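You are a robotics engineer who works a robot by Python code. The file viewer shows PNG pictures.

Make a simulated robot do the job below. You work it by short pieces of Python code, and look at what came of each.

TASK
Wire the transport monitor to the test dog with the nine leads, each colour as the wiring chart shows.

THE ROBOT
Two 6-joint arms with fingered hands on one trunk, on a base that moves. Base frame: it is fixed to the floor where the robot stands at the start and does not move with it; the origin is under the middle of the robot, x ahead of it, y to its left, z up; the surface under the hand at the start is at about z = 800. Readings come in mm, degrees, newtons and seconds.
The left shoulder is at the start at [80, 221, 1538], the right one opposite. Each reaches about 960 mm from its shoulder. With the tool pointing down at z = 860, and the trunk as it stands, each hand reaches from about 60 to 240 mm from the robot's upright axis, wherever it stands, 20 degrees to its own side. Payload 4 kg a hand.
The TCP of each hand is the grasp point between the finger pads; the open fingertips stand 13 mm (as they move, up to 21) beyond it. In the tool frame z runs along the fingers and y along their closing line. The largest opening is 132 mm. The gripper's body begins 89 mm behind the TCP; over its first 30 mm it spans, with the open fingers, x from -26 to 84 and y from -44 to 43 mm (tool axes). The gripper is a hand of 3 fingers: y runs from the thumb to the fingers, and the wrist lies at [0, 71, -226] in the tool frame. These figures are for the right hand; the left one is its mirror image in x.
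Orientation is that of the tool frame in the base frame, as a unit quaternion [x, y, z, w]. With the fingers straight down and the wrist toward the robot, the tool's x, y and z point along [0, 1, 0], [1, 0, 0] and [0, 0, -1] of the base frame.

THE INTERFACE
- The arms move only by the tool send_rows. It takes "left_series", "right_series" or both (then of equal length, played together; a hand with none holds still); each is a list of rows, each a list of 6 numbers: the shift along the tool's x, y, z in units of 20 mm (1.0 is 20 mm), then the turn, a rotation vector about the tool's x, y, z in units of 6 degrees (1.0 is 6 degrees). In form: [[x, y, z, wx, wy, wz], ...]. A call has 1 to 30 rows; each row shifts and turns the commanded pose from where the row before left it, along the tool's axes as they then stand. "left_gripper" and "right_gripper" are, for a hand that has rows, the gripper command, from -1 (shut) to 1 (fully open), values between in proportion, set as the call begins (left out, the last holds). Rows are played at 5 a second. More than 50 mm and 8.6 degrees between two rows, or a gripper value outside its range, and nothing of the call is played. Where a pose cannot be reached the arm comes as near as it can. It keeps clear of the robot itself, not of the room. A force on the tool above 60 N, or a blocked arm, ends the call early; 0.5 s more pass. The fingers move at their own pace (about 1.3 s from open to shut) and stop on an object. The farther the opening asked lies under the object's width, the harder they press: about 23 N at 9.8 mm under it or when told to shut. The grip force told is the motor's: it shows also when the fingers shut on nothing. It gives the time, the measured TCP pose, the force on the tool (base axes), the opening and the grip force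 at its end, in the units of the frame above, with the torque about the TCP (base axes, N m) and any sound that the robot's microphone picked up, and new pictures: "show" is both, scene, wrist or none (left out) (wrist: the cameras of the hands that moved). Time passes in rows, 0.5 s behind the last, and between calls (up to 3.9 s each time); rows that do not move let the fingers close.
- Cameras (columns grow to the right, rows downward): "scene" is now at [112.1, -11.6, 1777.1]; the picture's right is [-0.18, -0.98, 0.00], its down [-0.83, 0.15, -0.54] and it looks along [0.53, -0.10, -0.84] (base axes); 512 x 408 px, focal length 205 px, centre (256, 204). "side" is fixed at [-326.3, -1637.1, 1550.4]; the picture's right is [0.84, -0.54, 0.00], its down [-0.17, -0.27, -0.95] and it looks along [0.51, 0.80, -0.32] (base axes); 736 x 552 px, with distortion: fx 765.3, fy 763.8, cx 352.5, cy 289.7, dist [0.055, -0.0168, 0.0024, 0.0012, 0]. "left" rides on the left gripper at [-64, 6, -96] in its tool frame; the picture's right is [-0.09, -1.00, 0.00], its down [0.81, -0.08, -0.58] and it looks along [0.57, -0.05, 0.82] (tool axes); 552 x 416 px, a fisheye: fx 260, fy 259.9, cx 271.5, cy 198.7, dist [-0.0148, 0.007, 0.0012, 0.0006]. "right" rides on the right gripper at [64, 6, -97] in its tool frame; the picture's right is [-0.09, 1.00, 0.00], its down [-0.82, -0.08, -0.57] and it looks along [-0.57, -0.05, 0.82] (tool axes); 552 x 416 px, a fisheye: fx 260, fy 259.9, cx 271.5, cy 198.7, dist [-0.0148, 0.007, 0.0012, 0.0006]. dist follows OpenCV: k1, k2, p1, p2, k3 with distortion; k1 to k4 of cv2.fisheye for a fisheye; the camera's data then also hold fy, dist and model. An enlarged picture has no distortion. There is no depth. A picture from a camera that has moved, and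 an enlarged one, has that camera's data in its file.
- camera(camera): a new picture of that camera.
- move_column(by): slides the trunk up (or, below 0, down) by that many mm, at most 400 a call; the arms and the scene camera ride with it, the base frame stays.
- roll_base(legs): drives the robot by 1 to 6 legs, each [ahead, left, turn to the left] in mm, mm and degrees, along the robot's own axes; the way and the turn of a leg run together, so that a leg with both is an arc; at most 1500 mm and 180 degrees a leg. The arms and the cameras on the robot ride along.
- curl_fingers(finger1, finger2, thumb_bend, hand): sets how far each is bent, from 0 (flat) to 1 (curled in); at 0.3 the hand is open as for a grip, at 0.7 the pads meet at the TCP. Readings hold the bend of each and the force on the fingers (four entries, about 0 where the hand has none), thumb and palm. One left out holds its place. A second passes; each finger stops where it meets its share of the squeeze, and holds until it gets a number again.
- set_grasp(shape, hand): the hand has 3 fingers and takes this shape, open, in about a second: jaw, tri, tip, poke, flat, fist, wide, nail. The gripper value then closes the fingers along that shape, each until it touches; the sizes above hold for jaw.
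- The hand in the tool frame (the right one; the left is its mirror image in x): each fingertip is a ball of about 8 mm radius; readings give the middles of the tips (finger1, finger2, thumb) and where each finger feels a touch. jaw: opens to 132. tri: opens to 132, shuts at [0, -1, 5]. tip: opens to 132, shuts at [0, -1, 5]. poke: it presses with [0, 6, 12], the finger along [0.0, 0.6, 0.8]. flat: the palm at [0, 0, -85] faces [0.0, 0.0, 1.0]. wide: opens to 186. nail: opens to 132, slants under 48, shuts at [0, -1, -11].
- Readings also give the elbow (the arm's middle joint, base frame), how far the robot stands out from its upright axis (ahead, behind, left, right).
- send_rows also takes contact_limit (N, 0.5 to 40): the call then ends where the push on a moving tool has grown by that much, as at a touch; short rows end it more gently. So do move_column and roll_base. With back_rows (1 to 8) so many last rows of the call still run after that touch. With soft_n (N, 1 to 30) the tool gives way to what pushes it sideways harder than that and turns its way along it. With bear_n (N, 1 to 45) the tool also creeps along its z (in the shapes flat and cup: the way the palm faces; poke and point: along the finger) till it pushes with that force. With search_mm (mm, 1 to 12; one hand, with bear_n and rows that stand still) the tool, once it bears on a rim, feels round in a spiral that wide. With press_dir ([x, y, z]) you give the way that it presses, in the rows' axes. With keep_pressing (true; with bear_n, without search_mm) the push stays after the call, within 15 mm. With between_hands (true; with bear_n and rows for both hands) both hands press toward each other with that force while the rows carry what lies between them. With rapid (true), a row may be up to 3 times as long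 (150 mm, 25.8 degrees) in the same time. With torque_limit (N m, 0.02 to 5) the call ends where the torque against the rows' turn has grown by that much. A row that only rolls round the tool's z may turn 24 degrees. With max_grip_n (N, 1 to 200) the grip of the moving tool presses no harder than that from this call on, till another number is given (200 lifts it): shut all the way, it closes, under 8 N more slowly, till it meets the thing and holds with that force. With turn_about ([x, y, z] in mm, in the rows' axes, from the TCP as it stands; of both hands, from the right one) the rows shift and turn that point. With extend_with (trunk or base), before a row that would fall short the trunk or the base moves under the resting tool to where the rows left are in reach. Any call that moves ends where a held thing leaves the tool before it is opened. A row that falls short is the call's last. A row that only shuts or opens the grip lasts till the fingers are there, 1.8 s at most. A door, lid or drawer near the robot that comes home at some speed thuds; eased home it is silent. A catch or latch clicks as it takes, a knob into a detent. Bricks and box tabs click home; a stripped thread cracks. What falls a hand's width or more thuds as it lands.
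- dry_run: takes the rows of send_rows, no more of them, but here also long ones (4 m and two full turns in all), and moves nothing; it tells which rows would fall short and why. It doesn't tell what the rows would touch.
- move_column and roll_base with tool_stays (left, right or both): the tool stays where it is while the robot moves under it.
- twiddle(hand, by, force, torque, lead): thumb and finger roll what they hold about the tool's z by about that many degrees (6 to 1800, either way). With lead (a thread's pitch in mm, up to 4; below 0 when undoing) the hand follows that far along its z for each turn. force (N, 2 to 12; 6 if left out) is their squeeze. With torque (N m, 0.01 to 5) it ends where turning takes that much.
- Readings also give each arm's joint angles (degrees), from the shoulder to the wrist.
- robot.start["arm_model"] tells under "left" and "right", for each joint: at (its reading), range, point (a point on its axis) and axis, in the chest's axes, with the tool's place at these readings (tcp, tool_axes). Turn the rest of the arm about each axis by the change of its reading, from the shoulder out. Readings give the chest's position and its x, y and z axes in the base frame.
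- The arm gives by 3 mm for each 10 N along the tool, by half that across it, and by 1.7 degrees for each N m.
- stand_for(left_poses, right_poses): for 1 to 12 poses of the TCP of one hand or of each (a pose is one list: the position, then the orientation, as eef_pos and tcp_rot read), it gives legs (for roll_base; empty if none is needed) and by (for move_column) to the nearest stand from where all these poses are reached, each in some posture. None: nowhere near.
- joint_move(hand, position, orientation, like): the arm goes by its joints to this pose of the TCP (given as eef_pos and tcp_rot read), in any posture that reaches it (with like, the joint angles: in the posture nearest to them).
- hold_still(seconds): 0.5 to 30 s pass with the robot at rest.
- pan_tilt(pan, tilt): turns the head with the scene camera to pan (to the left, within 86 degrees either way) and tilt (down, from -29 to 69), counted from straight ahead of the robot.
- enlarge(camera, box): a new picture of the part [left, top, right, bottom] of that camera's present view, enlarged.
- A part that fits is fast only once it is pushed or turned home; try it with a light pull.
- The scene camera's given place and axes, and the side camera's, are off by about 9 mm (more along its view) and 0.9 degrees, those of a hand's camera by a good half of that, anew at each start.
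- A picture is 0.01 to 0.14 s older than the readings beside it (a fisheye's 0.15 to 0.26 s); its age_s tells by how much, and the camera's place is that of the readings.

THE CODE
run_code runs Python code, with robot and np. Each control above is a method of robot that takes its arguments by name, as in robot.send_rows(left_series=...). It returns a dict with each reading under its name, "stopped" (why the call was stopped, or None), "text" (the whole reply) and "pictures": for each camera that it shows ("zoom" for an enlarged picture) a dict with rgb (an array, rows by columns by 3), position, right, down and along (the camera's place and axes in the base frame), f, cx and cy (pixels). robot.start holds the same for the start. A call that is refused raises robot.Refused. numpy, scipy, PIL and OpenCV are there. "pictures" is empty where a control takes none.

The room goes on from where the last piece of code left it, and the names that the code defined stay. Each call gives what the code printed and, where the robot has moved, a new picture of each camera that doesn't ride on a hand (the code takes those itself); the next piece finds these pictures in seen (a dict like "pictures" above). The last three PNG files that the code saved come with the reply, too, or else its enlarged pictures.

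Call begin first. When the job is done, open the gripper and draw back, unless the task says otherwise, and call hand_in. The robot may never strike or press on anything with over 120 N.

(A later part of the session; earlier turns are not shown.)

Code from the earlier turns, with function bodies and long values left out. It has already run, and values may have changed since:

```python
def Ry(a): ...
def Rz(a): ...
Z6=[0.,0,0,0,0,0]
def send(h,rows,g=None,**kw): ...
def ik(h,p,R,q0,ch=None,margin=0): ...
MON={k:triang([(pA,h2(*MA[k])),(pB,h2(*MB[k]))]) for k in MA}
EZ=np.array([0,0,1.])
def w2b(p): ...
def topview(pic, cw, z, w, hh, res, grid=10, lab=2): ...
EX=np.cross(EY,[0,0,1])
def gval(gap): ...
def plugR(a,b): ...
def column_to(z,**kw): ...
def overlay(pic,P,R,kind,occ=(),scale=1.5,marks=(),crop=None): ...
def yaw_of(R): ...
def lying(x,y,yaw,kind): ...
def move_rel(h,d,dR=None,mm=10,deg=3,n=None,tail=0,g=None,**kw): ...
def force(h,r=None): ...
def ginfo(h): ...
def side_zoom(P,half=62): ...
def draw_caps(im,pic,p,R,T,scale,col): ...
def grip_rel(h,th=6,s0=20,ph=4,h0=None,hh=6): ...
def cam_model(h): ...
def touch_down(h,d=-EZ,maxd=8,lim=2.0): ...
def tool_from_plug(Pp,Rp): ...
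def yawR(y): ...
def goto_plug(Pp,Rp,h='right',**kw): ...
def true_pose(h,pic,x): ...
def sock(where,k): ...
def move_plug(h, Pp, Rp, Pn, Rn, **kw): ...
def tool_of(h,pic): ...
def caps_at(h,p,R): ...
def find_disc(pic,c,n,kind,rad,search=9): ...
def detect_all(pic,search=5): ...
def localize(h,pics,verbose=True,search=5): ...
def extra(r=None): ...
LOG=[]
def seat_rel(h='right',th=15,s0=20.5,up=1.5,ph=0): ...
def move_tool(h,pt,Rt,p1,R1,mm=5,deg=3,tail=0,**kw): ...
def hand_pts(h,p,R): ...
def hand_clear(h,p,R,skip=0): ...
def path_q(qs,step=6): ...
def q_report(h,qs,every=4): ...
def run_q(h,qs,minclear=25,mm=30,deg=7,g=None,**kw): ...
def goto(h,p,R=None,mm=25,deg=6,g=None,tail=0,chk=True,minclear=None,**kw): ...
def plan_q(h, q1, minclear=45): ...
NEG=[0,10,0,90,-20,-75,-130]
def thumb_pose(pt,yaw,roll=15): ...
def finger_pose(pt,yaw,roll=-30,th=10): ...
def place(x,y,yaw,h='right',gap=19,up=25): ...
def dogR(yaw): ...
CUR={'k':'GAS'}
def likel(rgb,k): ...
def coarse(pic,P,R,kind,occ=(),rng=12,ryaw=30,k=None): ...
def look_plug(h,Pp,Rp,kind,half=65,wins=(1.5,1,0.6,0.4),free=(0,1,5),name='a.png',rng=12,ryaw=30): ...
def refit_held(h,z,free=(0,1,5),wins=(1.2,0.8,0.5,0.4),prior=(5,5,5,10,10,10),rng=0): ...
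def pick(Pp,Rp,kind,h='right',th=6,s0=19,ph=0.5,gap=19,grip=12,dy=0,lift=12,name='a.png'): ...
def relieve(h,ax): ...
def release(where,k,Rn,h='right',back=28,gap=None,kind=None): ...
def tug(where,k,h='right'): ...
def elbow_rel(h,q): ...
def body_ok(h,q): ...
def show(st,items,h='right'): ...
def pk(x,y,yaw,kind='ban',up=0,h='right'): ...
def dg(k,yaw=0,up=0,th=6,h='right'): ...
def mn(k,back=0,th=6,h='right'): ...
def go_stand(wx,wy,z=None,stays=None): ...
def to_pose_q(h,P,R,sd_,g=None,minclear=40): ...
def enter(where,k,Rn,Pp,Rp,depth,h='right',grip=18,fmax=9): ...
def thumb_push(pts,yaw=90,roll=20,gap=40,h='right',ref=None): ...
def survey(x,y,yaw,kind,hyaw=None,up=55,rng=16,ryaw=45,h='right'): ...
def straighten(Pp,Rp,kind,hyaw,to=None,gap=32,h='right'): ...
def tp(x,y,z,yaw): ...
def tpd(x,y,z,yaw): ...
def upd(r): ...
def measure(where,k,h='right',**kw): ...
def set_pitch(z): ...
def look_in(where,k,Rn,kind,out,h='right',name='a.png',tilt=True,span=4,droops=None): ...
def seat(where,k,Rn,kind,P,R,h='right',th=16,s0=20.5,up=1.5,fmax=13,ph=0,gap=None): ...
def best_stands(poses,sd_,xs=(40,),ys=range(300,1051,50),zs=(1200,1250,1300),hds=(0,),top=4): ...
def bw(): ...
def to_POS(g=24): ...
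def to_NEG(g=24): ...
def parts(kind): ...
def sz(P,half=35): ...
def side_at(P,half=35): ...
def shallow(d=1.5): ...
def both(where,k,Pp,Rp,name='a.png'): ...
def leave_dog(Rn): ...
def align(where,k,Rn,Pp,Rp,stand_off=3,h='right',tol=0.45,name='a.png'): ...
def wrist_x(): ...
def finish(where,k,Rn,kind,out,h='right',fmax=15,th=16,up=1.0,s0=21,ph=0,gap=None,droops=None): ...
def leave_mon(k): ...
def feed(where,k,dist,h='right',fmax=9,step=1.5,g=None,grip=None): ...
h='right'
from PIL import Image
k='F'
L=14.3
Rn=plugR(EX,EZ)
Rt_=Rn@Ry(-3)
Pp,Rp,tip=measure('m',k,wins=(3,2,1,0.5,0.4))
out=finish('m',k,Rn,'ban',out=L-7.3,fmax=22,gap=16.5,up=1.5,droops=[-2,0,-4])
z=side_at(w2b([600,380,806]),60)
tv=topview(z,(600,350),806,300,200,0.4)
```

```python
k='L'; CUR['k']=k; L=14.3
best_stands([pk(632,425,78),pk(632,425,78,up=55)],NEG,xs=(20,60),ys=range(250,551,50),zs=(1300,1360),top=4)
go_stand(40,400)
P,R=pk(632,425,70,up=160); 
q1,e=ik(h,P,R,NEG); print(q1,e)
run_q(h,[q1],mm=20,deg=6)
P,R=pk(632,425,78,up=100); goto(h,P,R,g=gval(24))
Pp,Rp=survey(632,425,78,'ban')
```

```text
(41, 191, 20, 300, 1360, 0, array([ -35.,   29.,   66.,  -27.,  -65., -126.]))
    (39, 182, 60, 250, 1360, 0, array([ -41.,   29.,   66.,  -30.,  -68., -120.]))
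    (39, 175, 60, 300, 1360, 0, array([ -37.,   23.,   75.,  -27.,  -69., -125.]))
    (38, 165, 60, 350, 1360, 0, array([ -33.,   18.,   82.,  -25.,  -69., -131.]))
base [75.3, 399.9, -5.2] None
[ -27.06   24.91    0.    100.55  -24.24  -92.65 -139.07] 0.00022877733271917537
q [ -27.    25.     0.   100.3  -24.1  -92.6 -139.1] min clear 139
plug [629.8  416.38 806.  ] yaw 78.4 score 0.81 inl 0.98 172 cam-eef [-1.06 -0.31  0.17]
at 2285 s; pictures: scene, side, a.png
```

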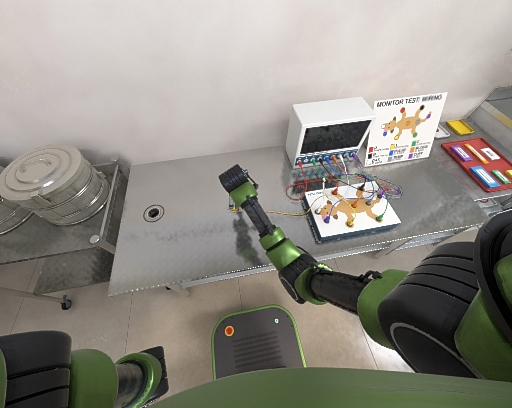

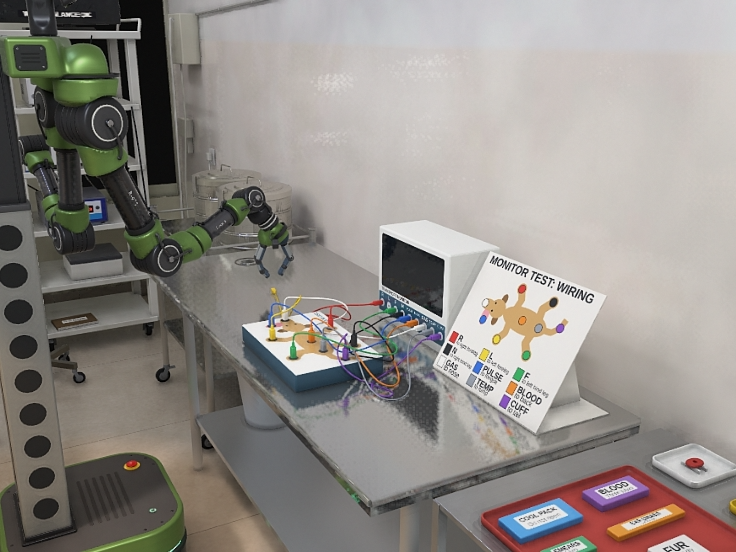

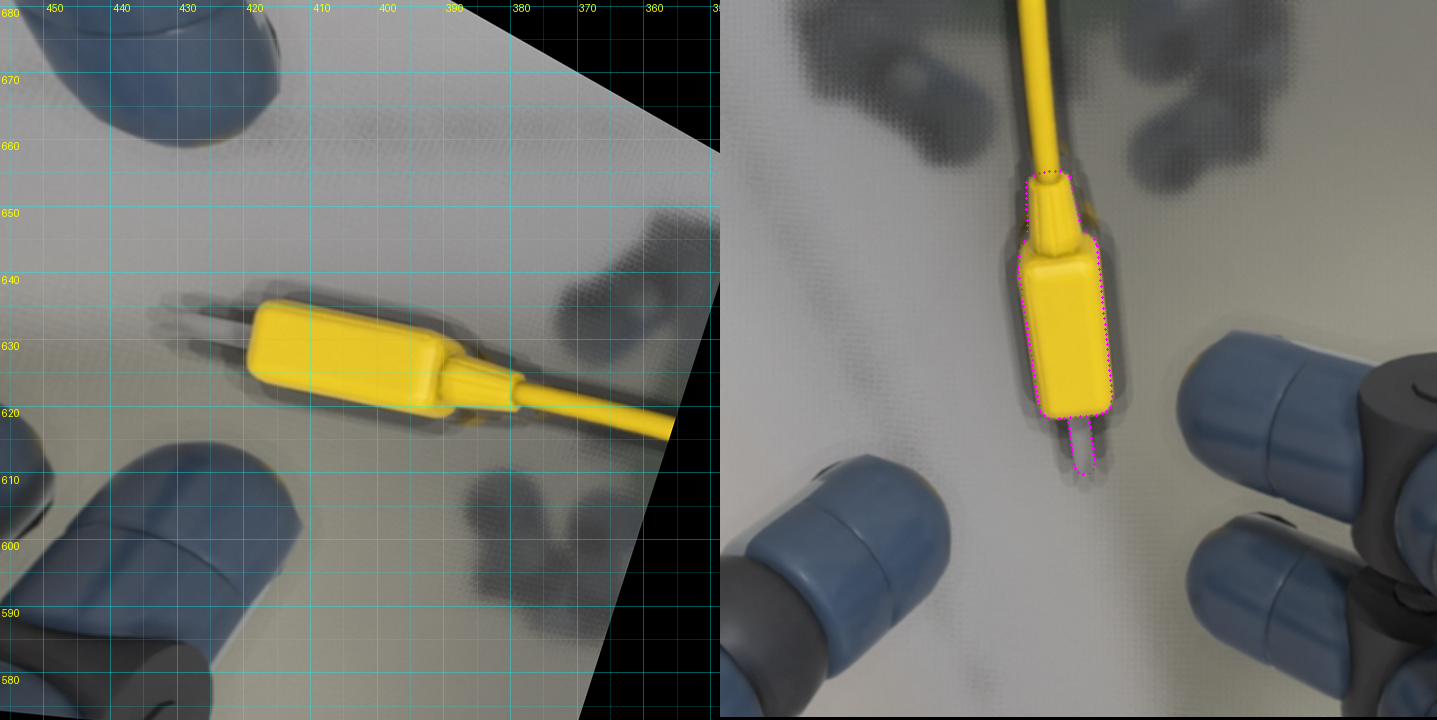

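```python
r=pick(Pp,Rp,'ban',s0=17.0)
show((40,400,1360),[('a',tp(660,400,890,60),NEG),('b',tp(700,300,980,25),NEG),('c',tp(720,150,1000,5),NEG)])
show((40,280,1300),[('sock',tp(808,20,850,0),NEG),('pre',tp(770,20,850,0),NEG),('up',tp(745,20,930,0),NEG)])
```

```text
plug [629.69 417.65 806.  ] yaw 78.5 score 0.79 inl 0.81 165 cam-eef [ 0.16  0.04 -0.21]
gap 19.9 gf 0.0 tips [[12.1, 16.9, 4.9], [-11.4, 17.4, 4.7], [-0.5, -19.0, 4.1]] ff [2.8, 0.1, 0.1, 0.0, 0.1, 0.0] F [-0.41 -0.28  2.4 ] T [-0.09, 0.1, 0.04] p [627.08 399.19 816.8 ] stop None [('right_touch', [[16.0, 15.6, 14.9], None, None])]
gap 11.6 gf 12.1 tips [[12.2, 11.6, 3.7], [-12.1, 12.5, 4.0], [0.5, -13.0, 3.3]] ff [5.7, 4.9, 0.1, 0.0, 10.0, 0.1] F [-0.32  0.26  1.66] T [0.0, 0.03, 0.03] p [626.81 402.18 815.8 ] stop None [('right_touch', [[12.0, 5.5, 4.6], [-11.7, 5.7, 4.2], [0.0, -5.5, 2.9]])]
held t [-16.81  -0.19  11.62] axis [-0.99  0.    0.1 ] moved [-0.48 -0.44  0.05] inl 0.83 102
gap 11.6 gf 12.1 tips [[12.2, 11.6, 3.7], [-12.1, 12.5, 4.0], [0.5, -13.0, 3.3]] ff [5.2, 5.0, 0.0, 0.0, 10.0, 0.1] F [-0.31  0.42  0.1 ] T [-0.02, -0.04, 0.01] p [627.05 400.59 828.9 ] stop None [('right_touch', [[10.3, 5.9, 4.3], [-12.6, 6.3, 4.1], [0.1, -5.4, 3.2]])]
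held t [-16.72  -0.29  11.6 ] axis [-0.99  0.01  0.1 ] moved [ 0.09 -0.1  -0.01] inl 0.78 104
stand (40, 400, 1360)
    a [ -26.   23.   89.  -29.  -84. -126.] err 0.1 margin 31 arm 174 body 228
    b [ -18.   32.   90.  -40. -106. -112.] err 0.0 margin 9 arm 197 body 286
    c [  -4.   36.   87.  -43. -110. -109.] err 0.0 margin 5 arm 194 body 314
stand (40, 280, 1300)
    sock [ -3.  48.  48. -40. -93. -88.] err 0.0 margin 22 arm 10 body 370
    pre [ -3.  40.  64. -40. -98. -93.] err 0.0 margin 17 arm 43 body 335
    up [  -3.   39.   79.  -43. -109. -102.] err 0.0 margin 6 arm 109 body 332
at 2294 s; pictures: scene, side, a.png
```

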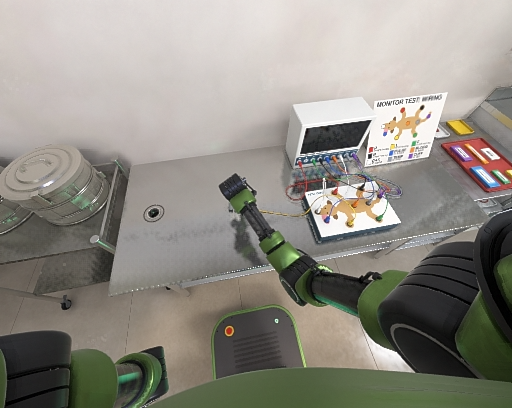

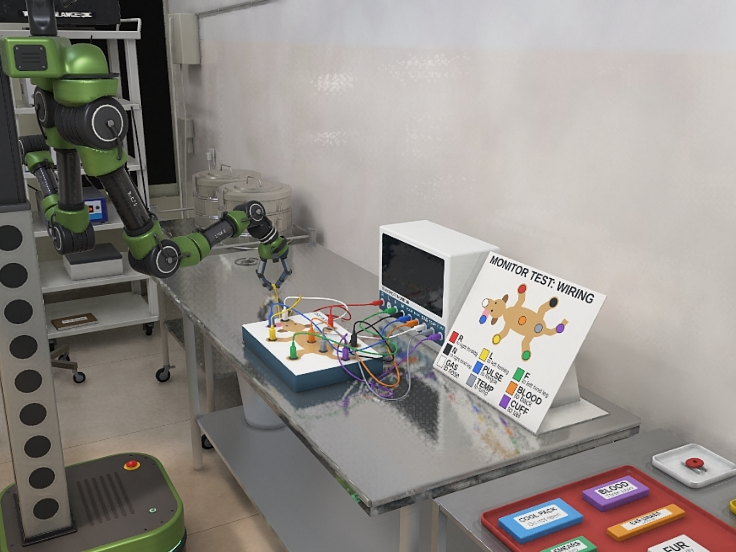

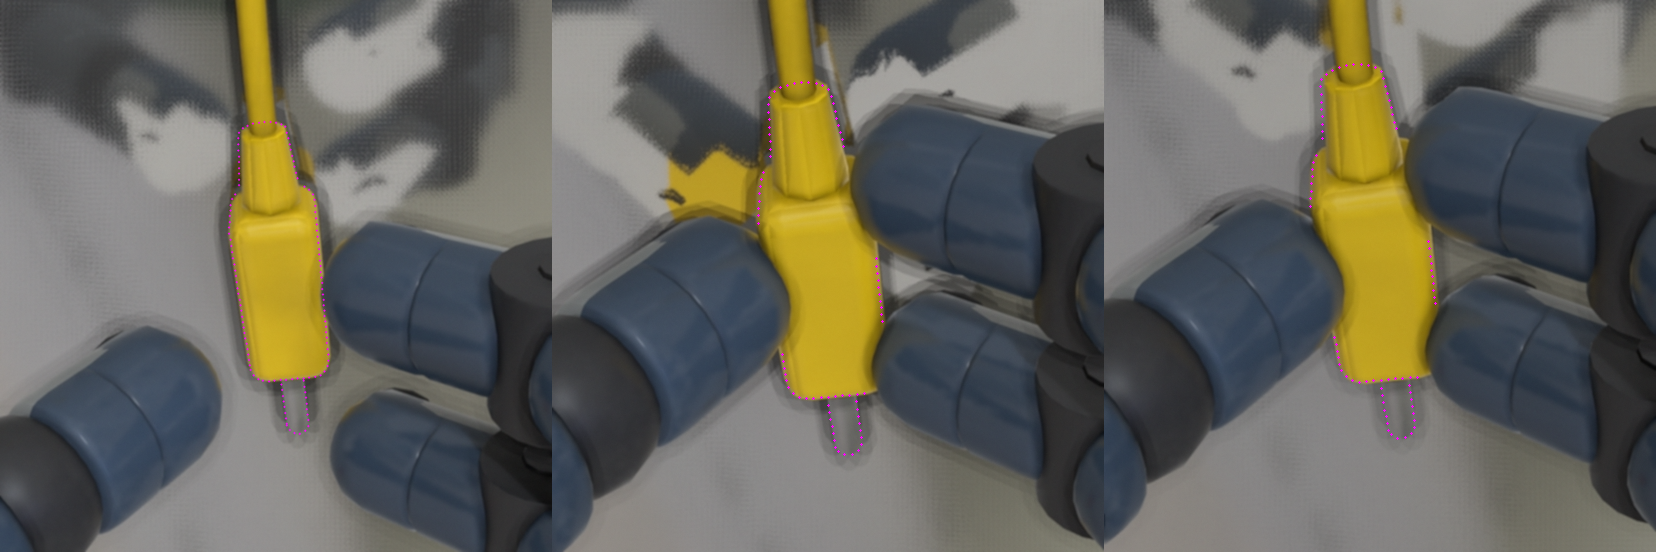

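```python
goto_plug(w2b([640,385,880]), yawR(65))
goto_plug(w2b([700,280,950]), yawR(35))
ginfo(h)
go_stand(40,280)
goto_plug(w2b([735,100,955]), yawR(8))
goto_plug(w2b([750,20,935]), yawR(0))
ginfo(h); print(wrist_x())
z=side_at(w2b([660,60,880]),110)
```

```text
gap 11.6 gf 11.8 tips [[12.2, 11.6, 3.7], [-12.1, 12.5, 4.0], [0.5, -13.0, 3.3]] ff [5.1, 4.9, 0.0, 0.1, 10.0, 0.2] F [-0.23  0.28  0.2 ] T [-0.01, 0.02, 0.01] p [686.7  269.42 961.5 ] stop None [('right_touch', [[10.8, 6.4, 4.9], [-11.7, 5.3, 4.5], [-0.3, -6.1, 2.9]])]
base [60.7, 276.0, -4.9] None
gap 11.6 gf 12.0 tips [[12.2, 11.6, 3.7], [-12.1, 12.5, 4.0], [0.5, -13.0, 3.3]] ff [5.1, 4.8, 0.0, 0.0, 10.0, 0.0] F [ 0.09  0.11 -0.2 ] T [-0.01, 0.01, 0.0] p [732.24  20.36 943.5 ] stop None [('right_touch', [[10.7, 5.7, 4.0], [-12.5, 6.3, 4.4], [-0.7, -6.3, 3.3]])]
[ 708.68   88.55 1169.14]
at 2301 s; pictures: scene, side, 2305_zoom.png
```

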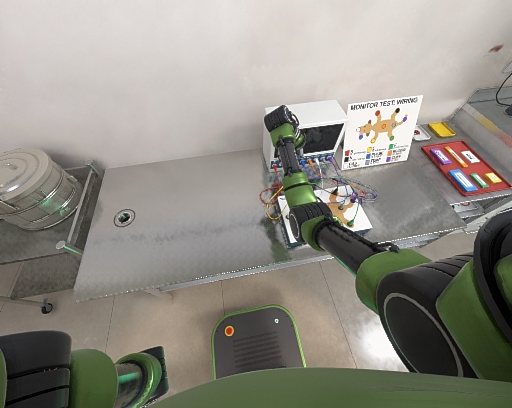

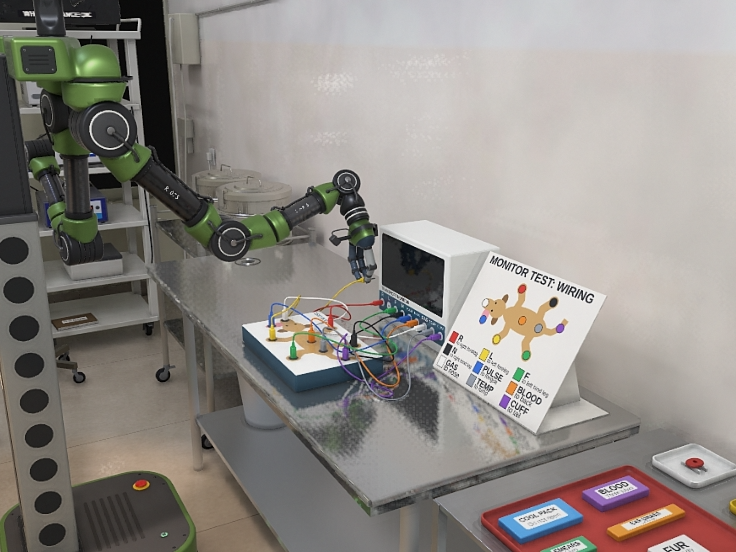

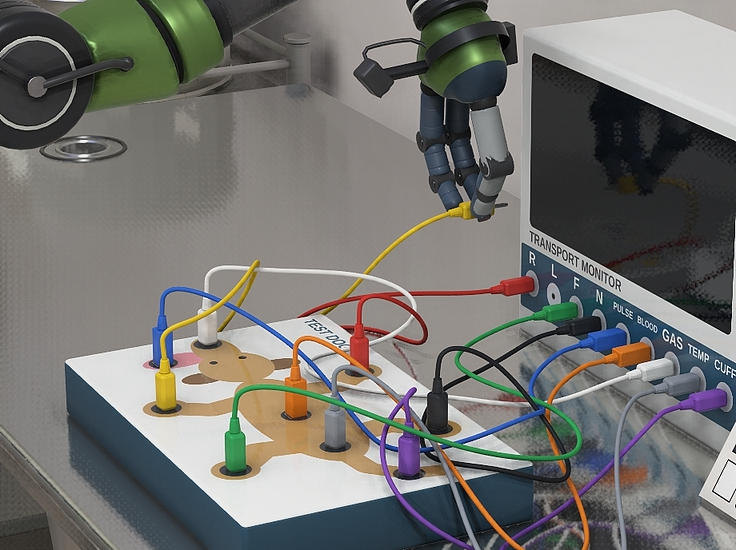

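```python
column_to(1300,tool_stays='right')
Rn=plugR(EX,EZ); Rt_=Rn@Ry(-3)
shallow(1.2)
goto_plug(MON[k]-EX*20-Rt_[:,0]*L+EZ*30,Rt_)
goto_plug(MON[k]-EX*18-Rt_[:,0]*L,Rt_,tail=3,mm=5)
ginfo(h); print(wrist_x())
Pp,Rp,tip=measure('m',k,wins=(3,2,1,0.5,0.4))
both('m',k,Pp,Rp)
```

```text
chest [64.1, 276.0, 1302.7] None
gap 11.6 gf 12.0 tips [[12.2, 11.6, 3.7], [-12.1, 12.5, 4.0], [0.5, -13.0, 3.3]] ff [5.1, 4.9, 0.1, 0.0, 10.0, 0.0] F [ 0.28 -0.11 -0.22] T [0.01, 0.0, -0.02] p [759.42  22.96 859.  ] stop None [('right_touch', [[11.5, 5.8, 3.7], [-11.9, 5.3, 4.7], [0.5, -6.2, 2.6]])]
[ 722.81   91.51 1082.78]
loc ['mL', 'mL*'] [ 0.5  -0.77  0.74] [-0.02 -0.02 -0.02 -0.4  -0.49] sd [1.01 0.37 0.8 ] rms 0.5
held t [-15.96  -0.15  10.41] axis [-0.99  0.01  0.1 ] moved [-0.08  0.14  0.01] inl 0.86 91
socket - tip (work) [16.79 -0.61 -2.18] axis [1.   0.   0.06] top [-0.06 -0.    1.  ] cam-eef [ 0.43 -0.96 -0.15]
at 2306 s; pictures: scene, side, a.png
```

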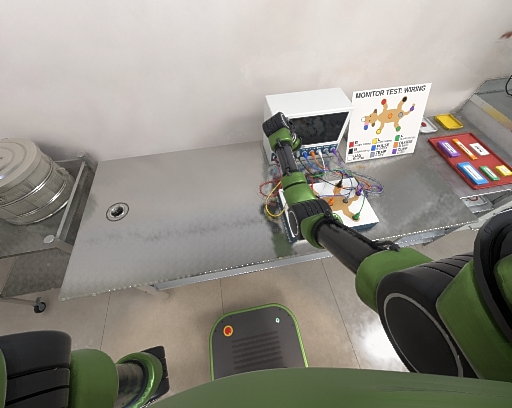

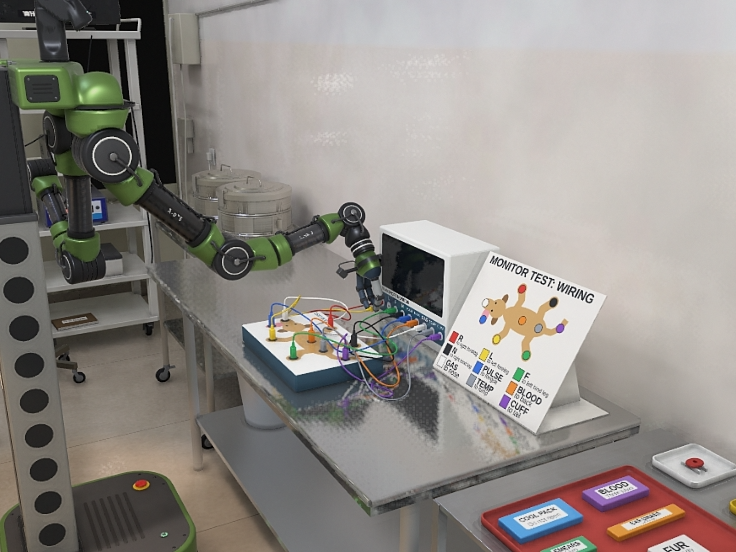

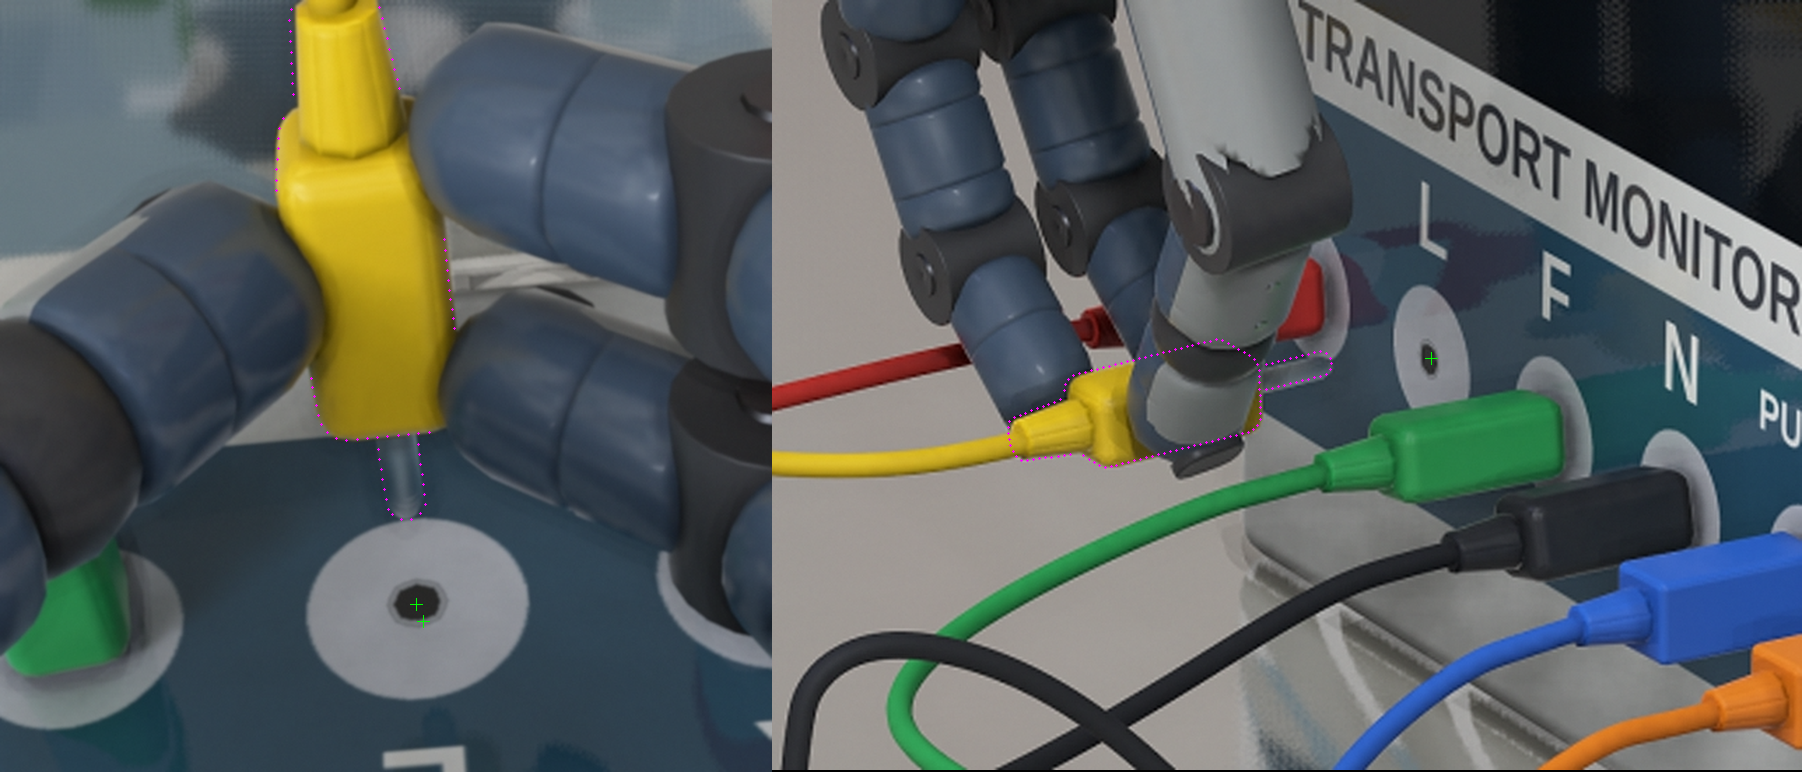

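```python
Rt_=Rn@Ry(-3.5)
res=enter('m',k,Rt_,Pp,Rp,depth=7.2,grip=16,fmax=7)
print(wrist_x())
```

```text
loc ['mL*'] [-0.56  0.04 -0.7 ] [0.   0.02 0.   0.   0.  ] sd [0.98 0.34 0.84] rms 0.24
held t [-15.91  -0.18  10.41] axis [-0.99  0.01  0.1 ] moved [ 0.05 -0.03 -0.01] inl 0.88 92
socket - tip (work) [2.62 0.69 0.21] axis [ 1.   -0.01  0.06] top [-0.06 -0.    1.  ] cam-eef [ 0.05  0.   -1.17]
loc ['mL*'] [-0.21 -0.21 -0.23] [-0.    0.01 -0.    0.    0.  ] sd [0.94 0.34 0.8 ] rms 0.1
held t [-15.91  -0.18  10.41] axis [-0.99  0.01  0.1 ] moved [-0. -0.  0.] inl 0.88 93
socket - tip (work) [ 0.99 -0.32  0.2 ] axis [1.   0.   0.07] top [-0.07  0.    1.  ] cam-eef [ 0.84 -0.65  0.27]
feed (mm, axial N, side N) [(1.5, 0.1, 0.2), (3.0, 0.2, 0.5), (4.5, 0.8, 0.4)]
loc ['mL*'] [-1.23 -0.1  -1.5 ] [ 0.    0.04 -0.    0.    0.  ] sd [1.12 0.35 0.99] rms 0.53
held t [-15.79  -0.61  10.39] axis [-0.99 -0.01  0.1 ] moved [ 0.12 -0.43 -0.02] inl 0.83 90
socket - tip (work) [-1.42 -0.22 -0.77] axis [ 1.   -0.01  0.06] top [-0.06 -0.    1.  ] cam-eef [-0.65 -0.08 -0.01]
feed (mm, axial N, side N) [(1.5, 1.9, 0.8), (3.0, 3.3, 0.2), (4.5, 2.9, 1.0), (6.0, 3.5, 0.7), (7.5, 5.7, 1.1), (7.8, 6.1, 1.0)]
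gap 11.4 gf 15.8 tips [[11.9, 11.0, 3.9], [-11.8, 10.8, 3.8], [0.5, -13.0, 3.3]] ff [6.8, 7.1, 0.0, 0.0, 13.7, 0.0] F [-6.07  0.25  0.93] T [0.03, 0.04, -0.01] p [784.36  22.44 855.8 ] stop None [('right_touch', [[10.8, 5.3, 4.6], [-12.0, 5.8, 4.0], [0.4, -6.4, 2.7]])]
loc ['mL*'] [0.7  0.02 0.78] [-0.   -0.03  0.    0.    0.  ] sd [0.96 0.34 0.89] rms 0.28
held t [-14.96  -0.7   10.3 ] axis [-0.98  0.    0.17] moved [ 0.83 -0.08 -0.09] inl 0.75 84
socket - tip (work) [-6.87 -0.18  0.28] axis [ 1.    0.   -0.01] top [ 0.01 -0.    1.  ] cam-eef [ 0.12 -0.26  1.59]
[ 746.81   91.86 1079.16]
at 2319 s; pictures: scene, side, a.png
```

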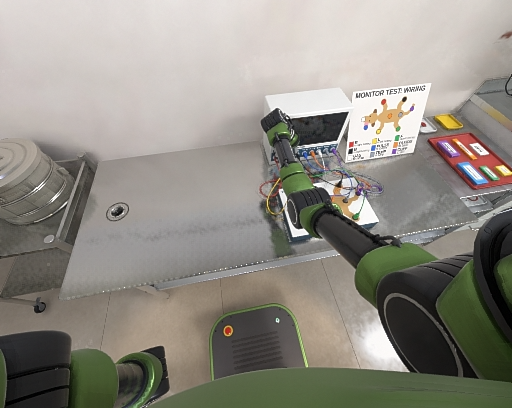

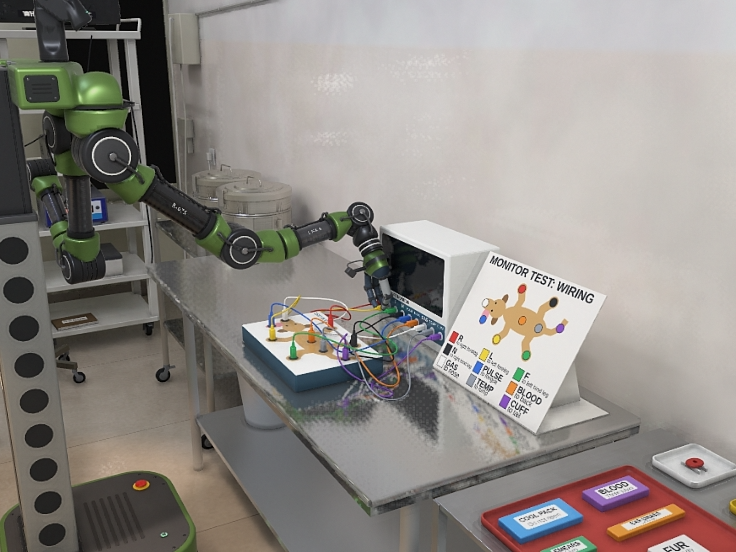

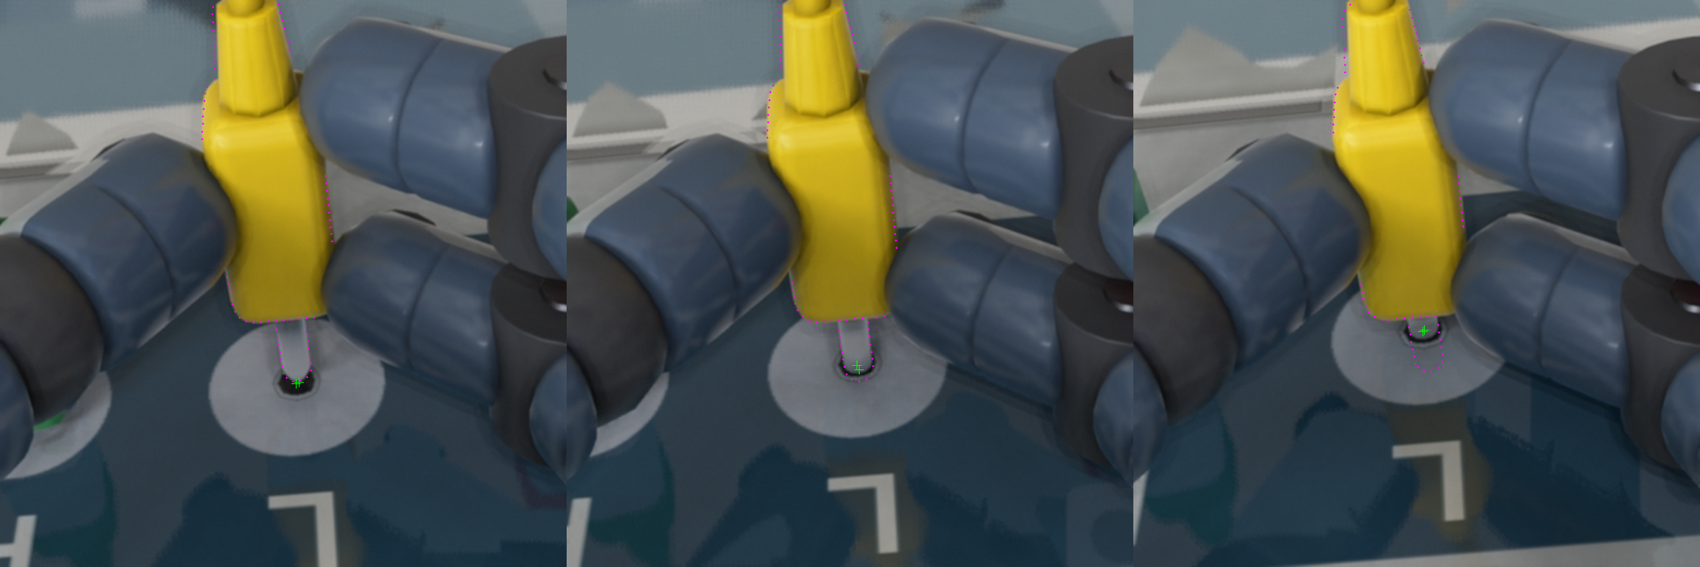

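```python
out=finish('m',k,Rn,'ban',out=L-7.2,fmax=22,gap=16.5,up=1.7,droops=[-2,0,-4])
print(out, wrist_x())
```

```text
loc ['mL*'] [-0.14  0.56 -0.16] [0.01 0.01 0.01 0.   0.  ] sd [0.84 0.37 0.92] rms 0.16
[(-2, 0.81, 6.0), (0, 0.8, 6.4), (-4, 0.77, 5.7)]
stands off 5.99 side 0.2 roll 4 droop -2 yaw 0.0 inl 0.81
loc ['mL*'] [0.42 0.2  0.5 ] [ 0.   -0.02  0.    0.    0.  ] sd [0.96 0.34 0.83] rms 0.19
gap 14.7 gf 0.1 tips [[12.2, 15.5, 5.1], [-12.2, 15.9, 5.6], [-0.5, -17.1, 5.1]] ff [0.0, 0.1, 0.0, 0.0, 3.5, 0.0] F [-1.42  2.39  1.33] T [-0.04, 0.03, -0.06] p [778.26  22.21 856.1 ] stop None [('right_touch', [None, None, [-0.9, -29.8, 0.6]])]
gap 6.4 gf 20.3 tips [[12.1, 10.3, 5.3], [-12.1, 12.6, 5.1], [-0.4, -11.4, 3.6]] ff [8.7, 10.5, 0.0, 0.1, 18.8, 0.0] F [-0.31  1.1   0.49] T [-0.02, 0.0, 0.07] p [779.42  21.51 855.5 ] stop None [('right_touch', [[8.2, 5.6, 5.4], [-10.5, 7.5, 5.0], [0.4, -6.0, 3.5]])]
NOTE ['heard: snap']
feed (mm, axial N, side N) [(1.5, 2.3, 1.2), (3.0, 6.4, 1.9), (4.5, 8.2, 2.4), (6.0, 9.4, 2.5), (7.5, 7.6, 2.4), (9.0, 8.1, 2.4), 'snap', (10.5, 8.9, 2.4), (12.0, 11.8, 2.0), (13.5, 14.3, 1.4), (15.0, 18.5, 1.7)]
gap 7.1 gf 20.0 tips [[12.1, 10.3, 5.3], [-11.6, 12.1, 5.3], [0.3, -11.6, 3.0]] ff [15.2, 12.0, 0.1, 0.0, 21.5, 0.0] F [-18.51   1.3    1.14] T [0.02, 0.09, 0.12] p [786.03  20.58 855.  ] stop None [('right_touch', [[7.9, 6.7, 5.4], [-10.8, 6.5, 5.6], [0.4, -6.0, 3.6]])]
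loc ['mL*'] [-0.06 -0.43 -0.06] [-0.01  0.   -0.01  0.    0.  ] sd [0.91 0.35 0.85] rms 0.12
[(0, 0.72, 0.2)]
stands off 0.18 side -0.06 roll -8 droop 0 yaw -1.3 inl 0.72
sounds [(2337.6, ['heard: snap'])]
0.17660550074225248 [ 716.26   76.03 1105.63]
at 2349 s; pictures: scene, side, a.png
```

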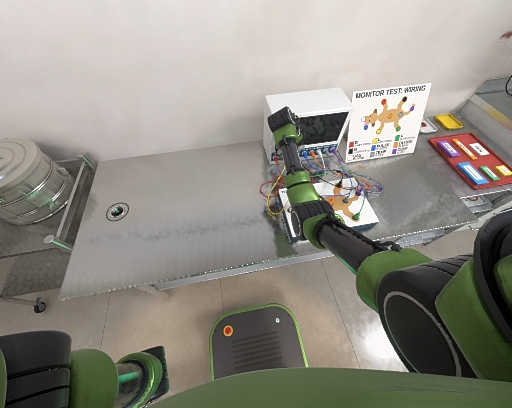

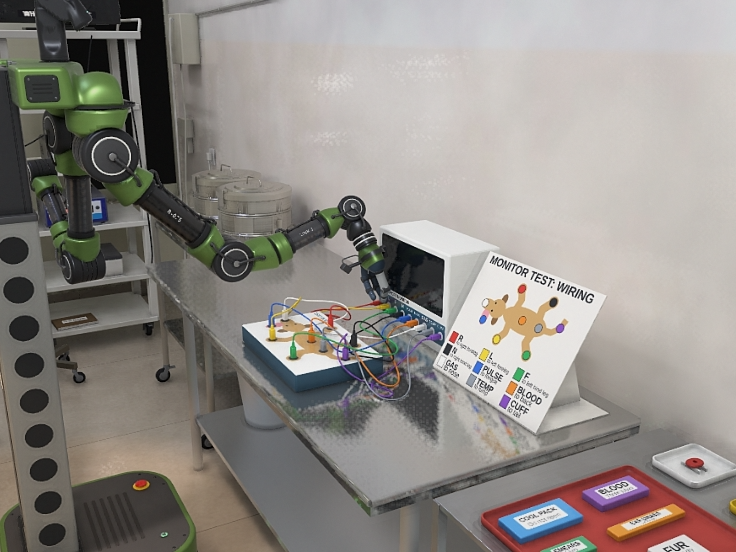

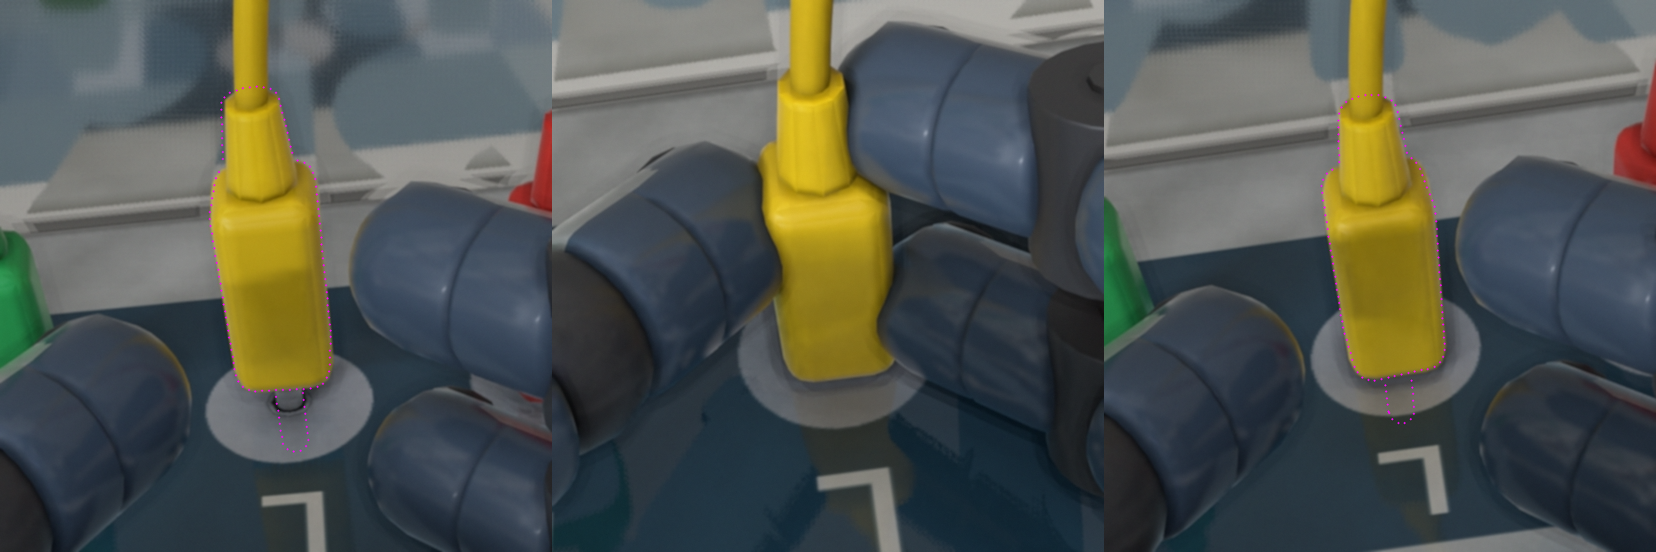

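```python
leave_mon(k)
column_to(1400)
z=side_at(MON['PULSE'],45); Image.fromarray(z['rgb']).resize((1288,962),Image.LANCZOS).save('a.png')
z=side_at(w2b([520,-85,865]),58); Image.fromarray(z['rgb']).resize((1288,962),Image.LANCZOS).save('b.png')
r=robot.enlarge(camera='side',box=[420,245,630,440]); Image.fromarray(r['pictures']['zoom']['rgb']).save('c.png')
print(LOG[-20:])
```

```text
chest [64.4, 277.4, 1400.2] None
[(738.9, ['stops so far: 1']), (744.3, ['stops so far: 1']), (746.4, ['stops so far: 1']), (748.1, ['stops so far: 1']), (794.2, ['heard: snap']), (916.8, ['heard: snap']), (931.2, ['right hand out of reach, approached as far as the arm can: row 5 (row 5: joint 5 at its end (1 is at the shoulder); short by 7.0 mm and 1.0 degrees)']), (1054.0, ['heard: snap']), (1208.6, ['heard: snap']), (1325.9, ['heard: snap']), (1438.9, ['heard: snap']), (1452.0, ['right hand out of reach, approached as far as the arm can: row 5 (row 5: joint 5 at its end (1 is at the shoulder); short by 6.0 mm and 1.0 degrees)']), (1571.2, ['heard: snap']), (1667.7, ['heard: snap']), (1785.3, ['heard: snap']), (1918.3, ['heard: snap']), (2024.5, ['heard: snap']), (2113.9, ['heard: snap']), (2260.2, ['heard: snap']), (2337.6, ['heard: snap'])]
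at 2354 s; pictures: scene, side, a.png, b.png, c.png
```

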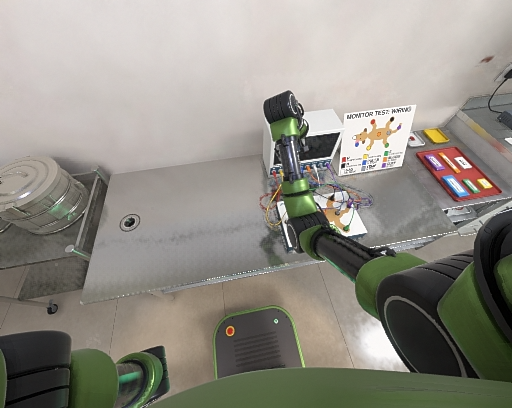

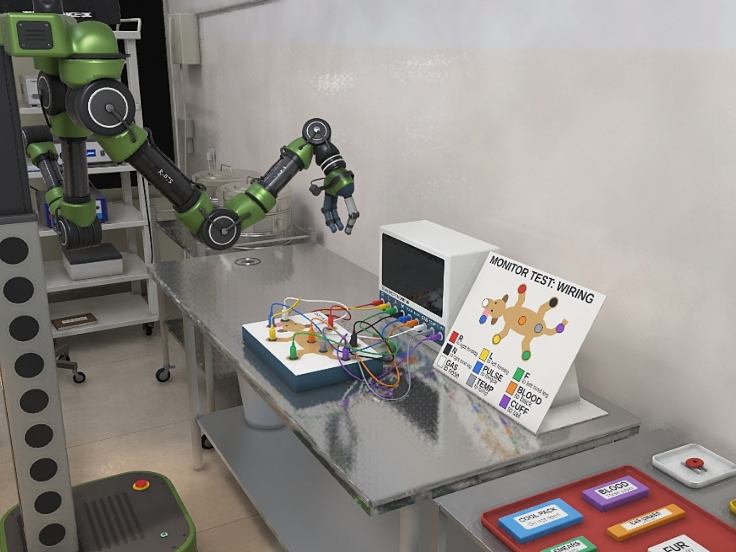

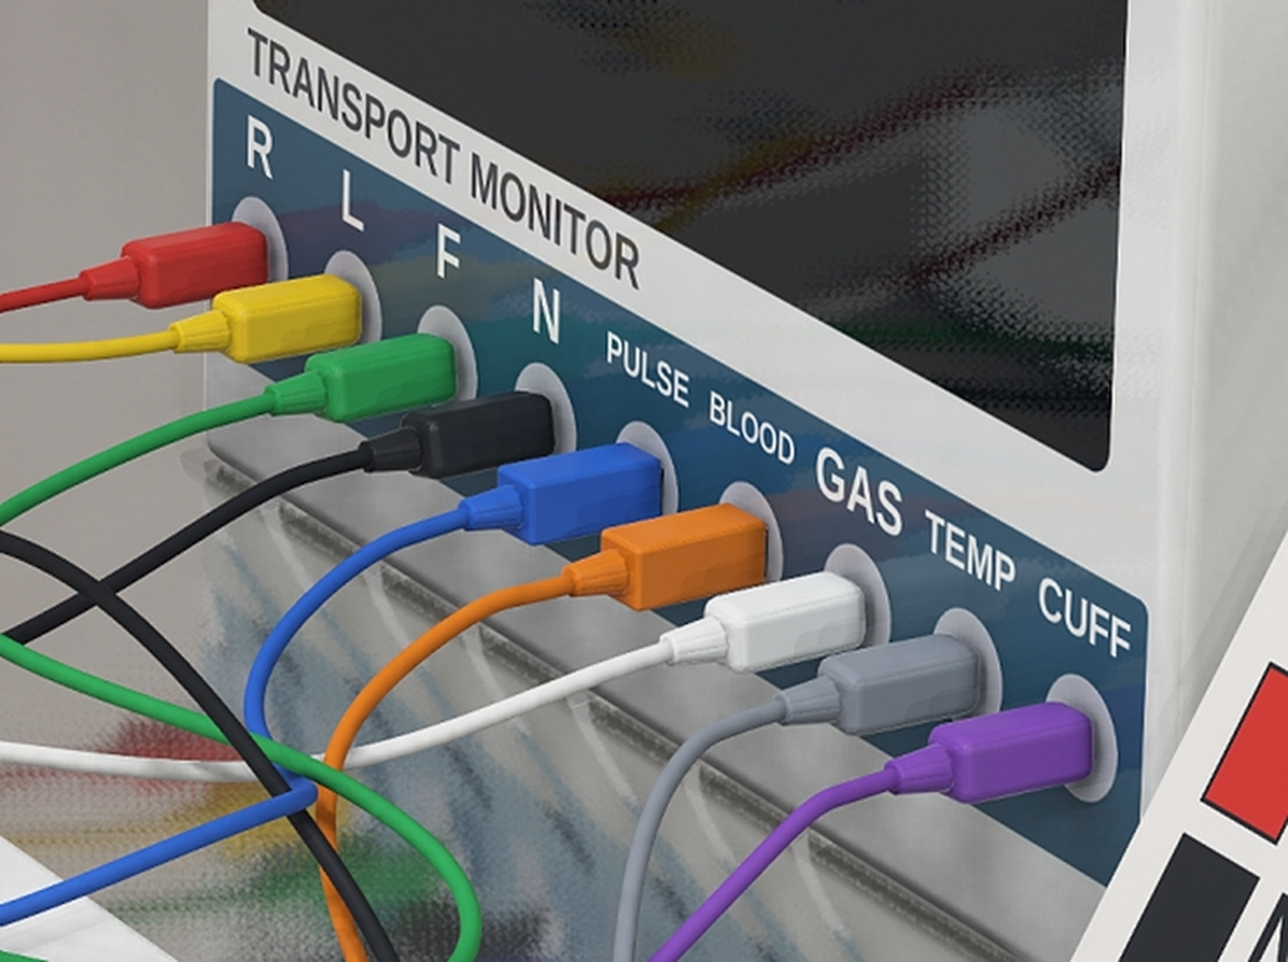

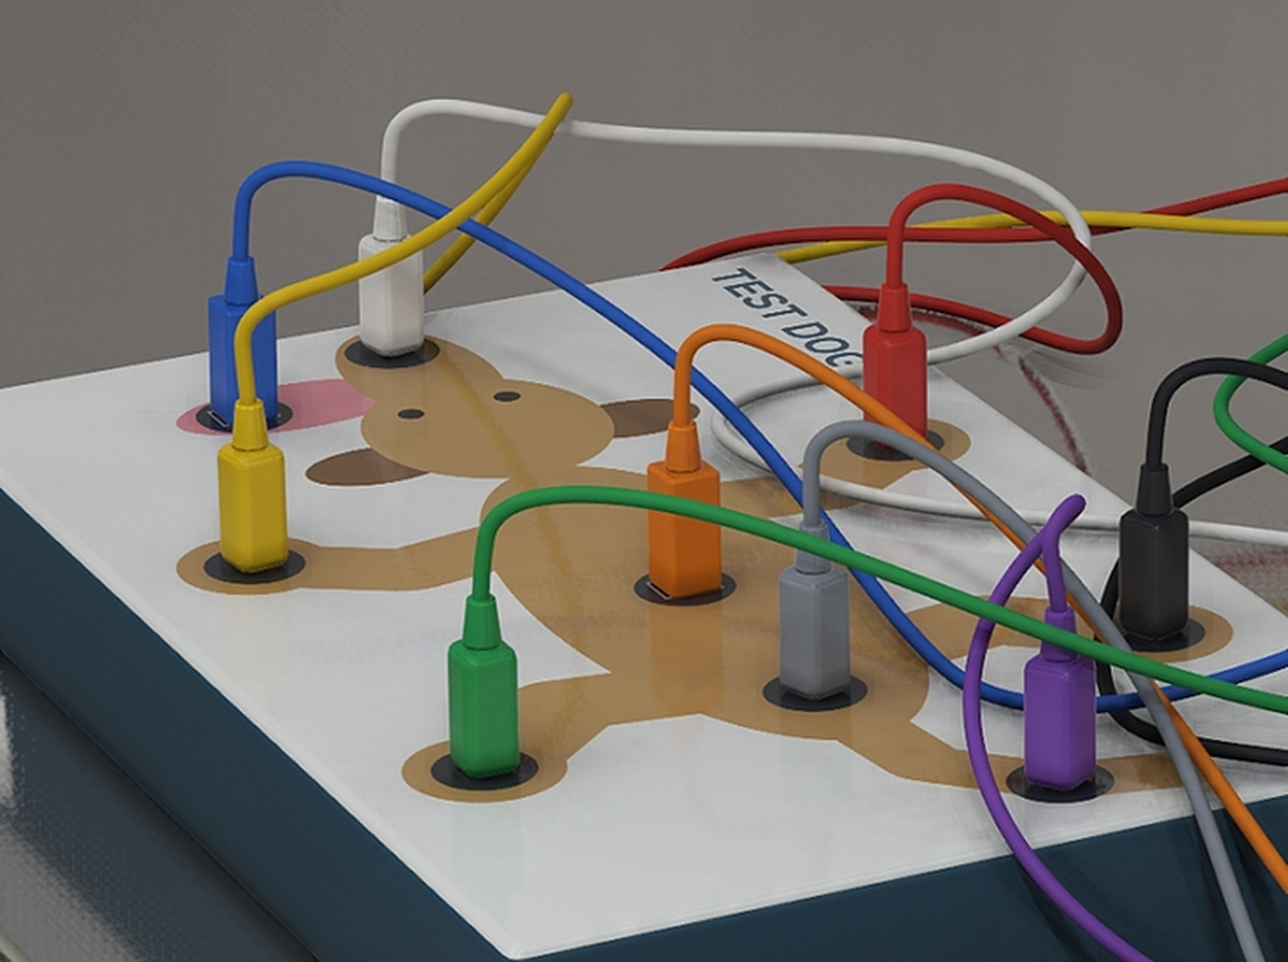

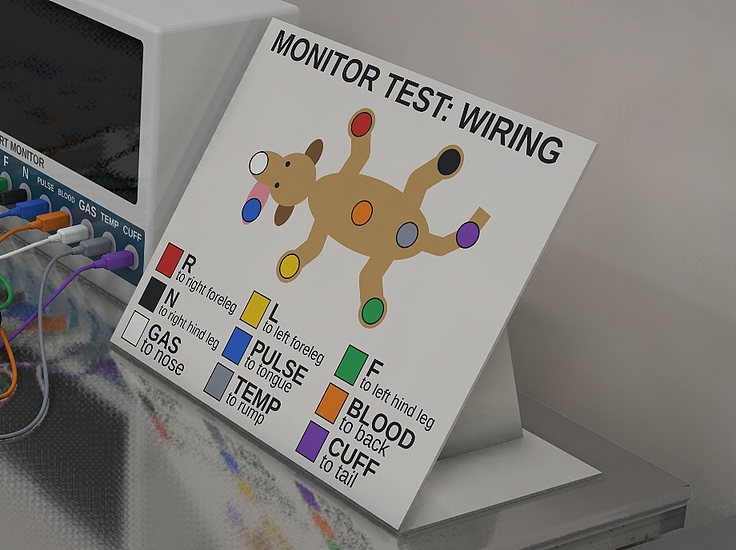

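```python
print('snaps',sum(1 for t,n in LOG if any('snap' in s for s in n)))
print([ (t,n) for t,n in LOG if not any('snap' in s for s in n)][:40])
column_to(1480)
send(h,[Z6]*8,g=1.0)
go_stand(-140,280)
r=robot.hold_still(seconds=10)
ginfo(h)
print({kk:v for kk,v in r.items() if 'left' in kk and ('open' in kk or 'grip' in kk or 'pos' in kk)})
z=side_at(w2b([660,-90,865]),115); Image.fromarray(z['rgb']).resize((1288,962),Image.LANCZOS).save('a.png')
```

```text
snaps 18
[(358.5, ['cut short: leg 1']), (359.2, ["right hand out of reach, approached as far as the arm can: row 3 (row 3: the arm would meet the robot's body; short by 8.0 mm and 1.0 degrees)"]), (732.6, ['stops so far: 1', "stopped in leg 1: the robot was blocked (the scanner: something stands in the base's way); the commanded pose is now the measured one"]), (735.5, ['stops so far: 1']), (737.6, ['stops so far: 1']), (738.9, ['stops so far: 1']), (744.3, ['stops so far: 1']), (746.4, ['stops so far: 1']), (748.1, ['stops so far: 1']), (931.2, ['right hand out of reach, approached as far as the arm can: row 5 (row 5: joint 5 at its end (1 is at the shoulder); short by 7.0 mm and 1.0 degrees)']), (1452.0, ['right hand out of reach, approached as far as the arm can: row 5 (row 5: joint 5 at its end (1 is at the shoulder); short by 6.0 mm and 1.0 degrees)'])]
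chest [63.8, 276.7, 1479.4] None
base [-111.3, 290.5, -4.8] None
gap 131.7 gf 0.0 tips [[11.9, 73.3, 5.8], [-11.4, 73.5, 4.9], [0.0, -74.9, 4.5]] ff [0.0, 0.0, 0.0, 0.0, 0.0, 0.0] F [-0.45 -0.64  0.8 ] T [0.0, -0.01, 0.0] p [ 507.73   48.16 1155.1 ] stop None []
{'left_eef_pos': [-5.6, 1000.4, 1220.4]}
at 2370 s; pictures: scene, side, a.png
```

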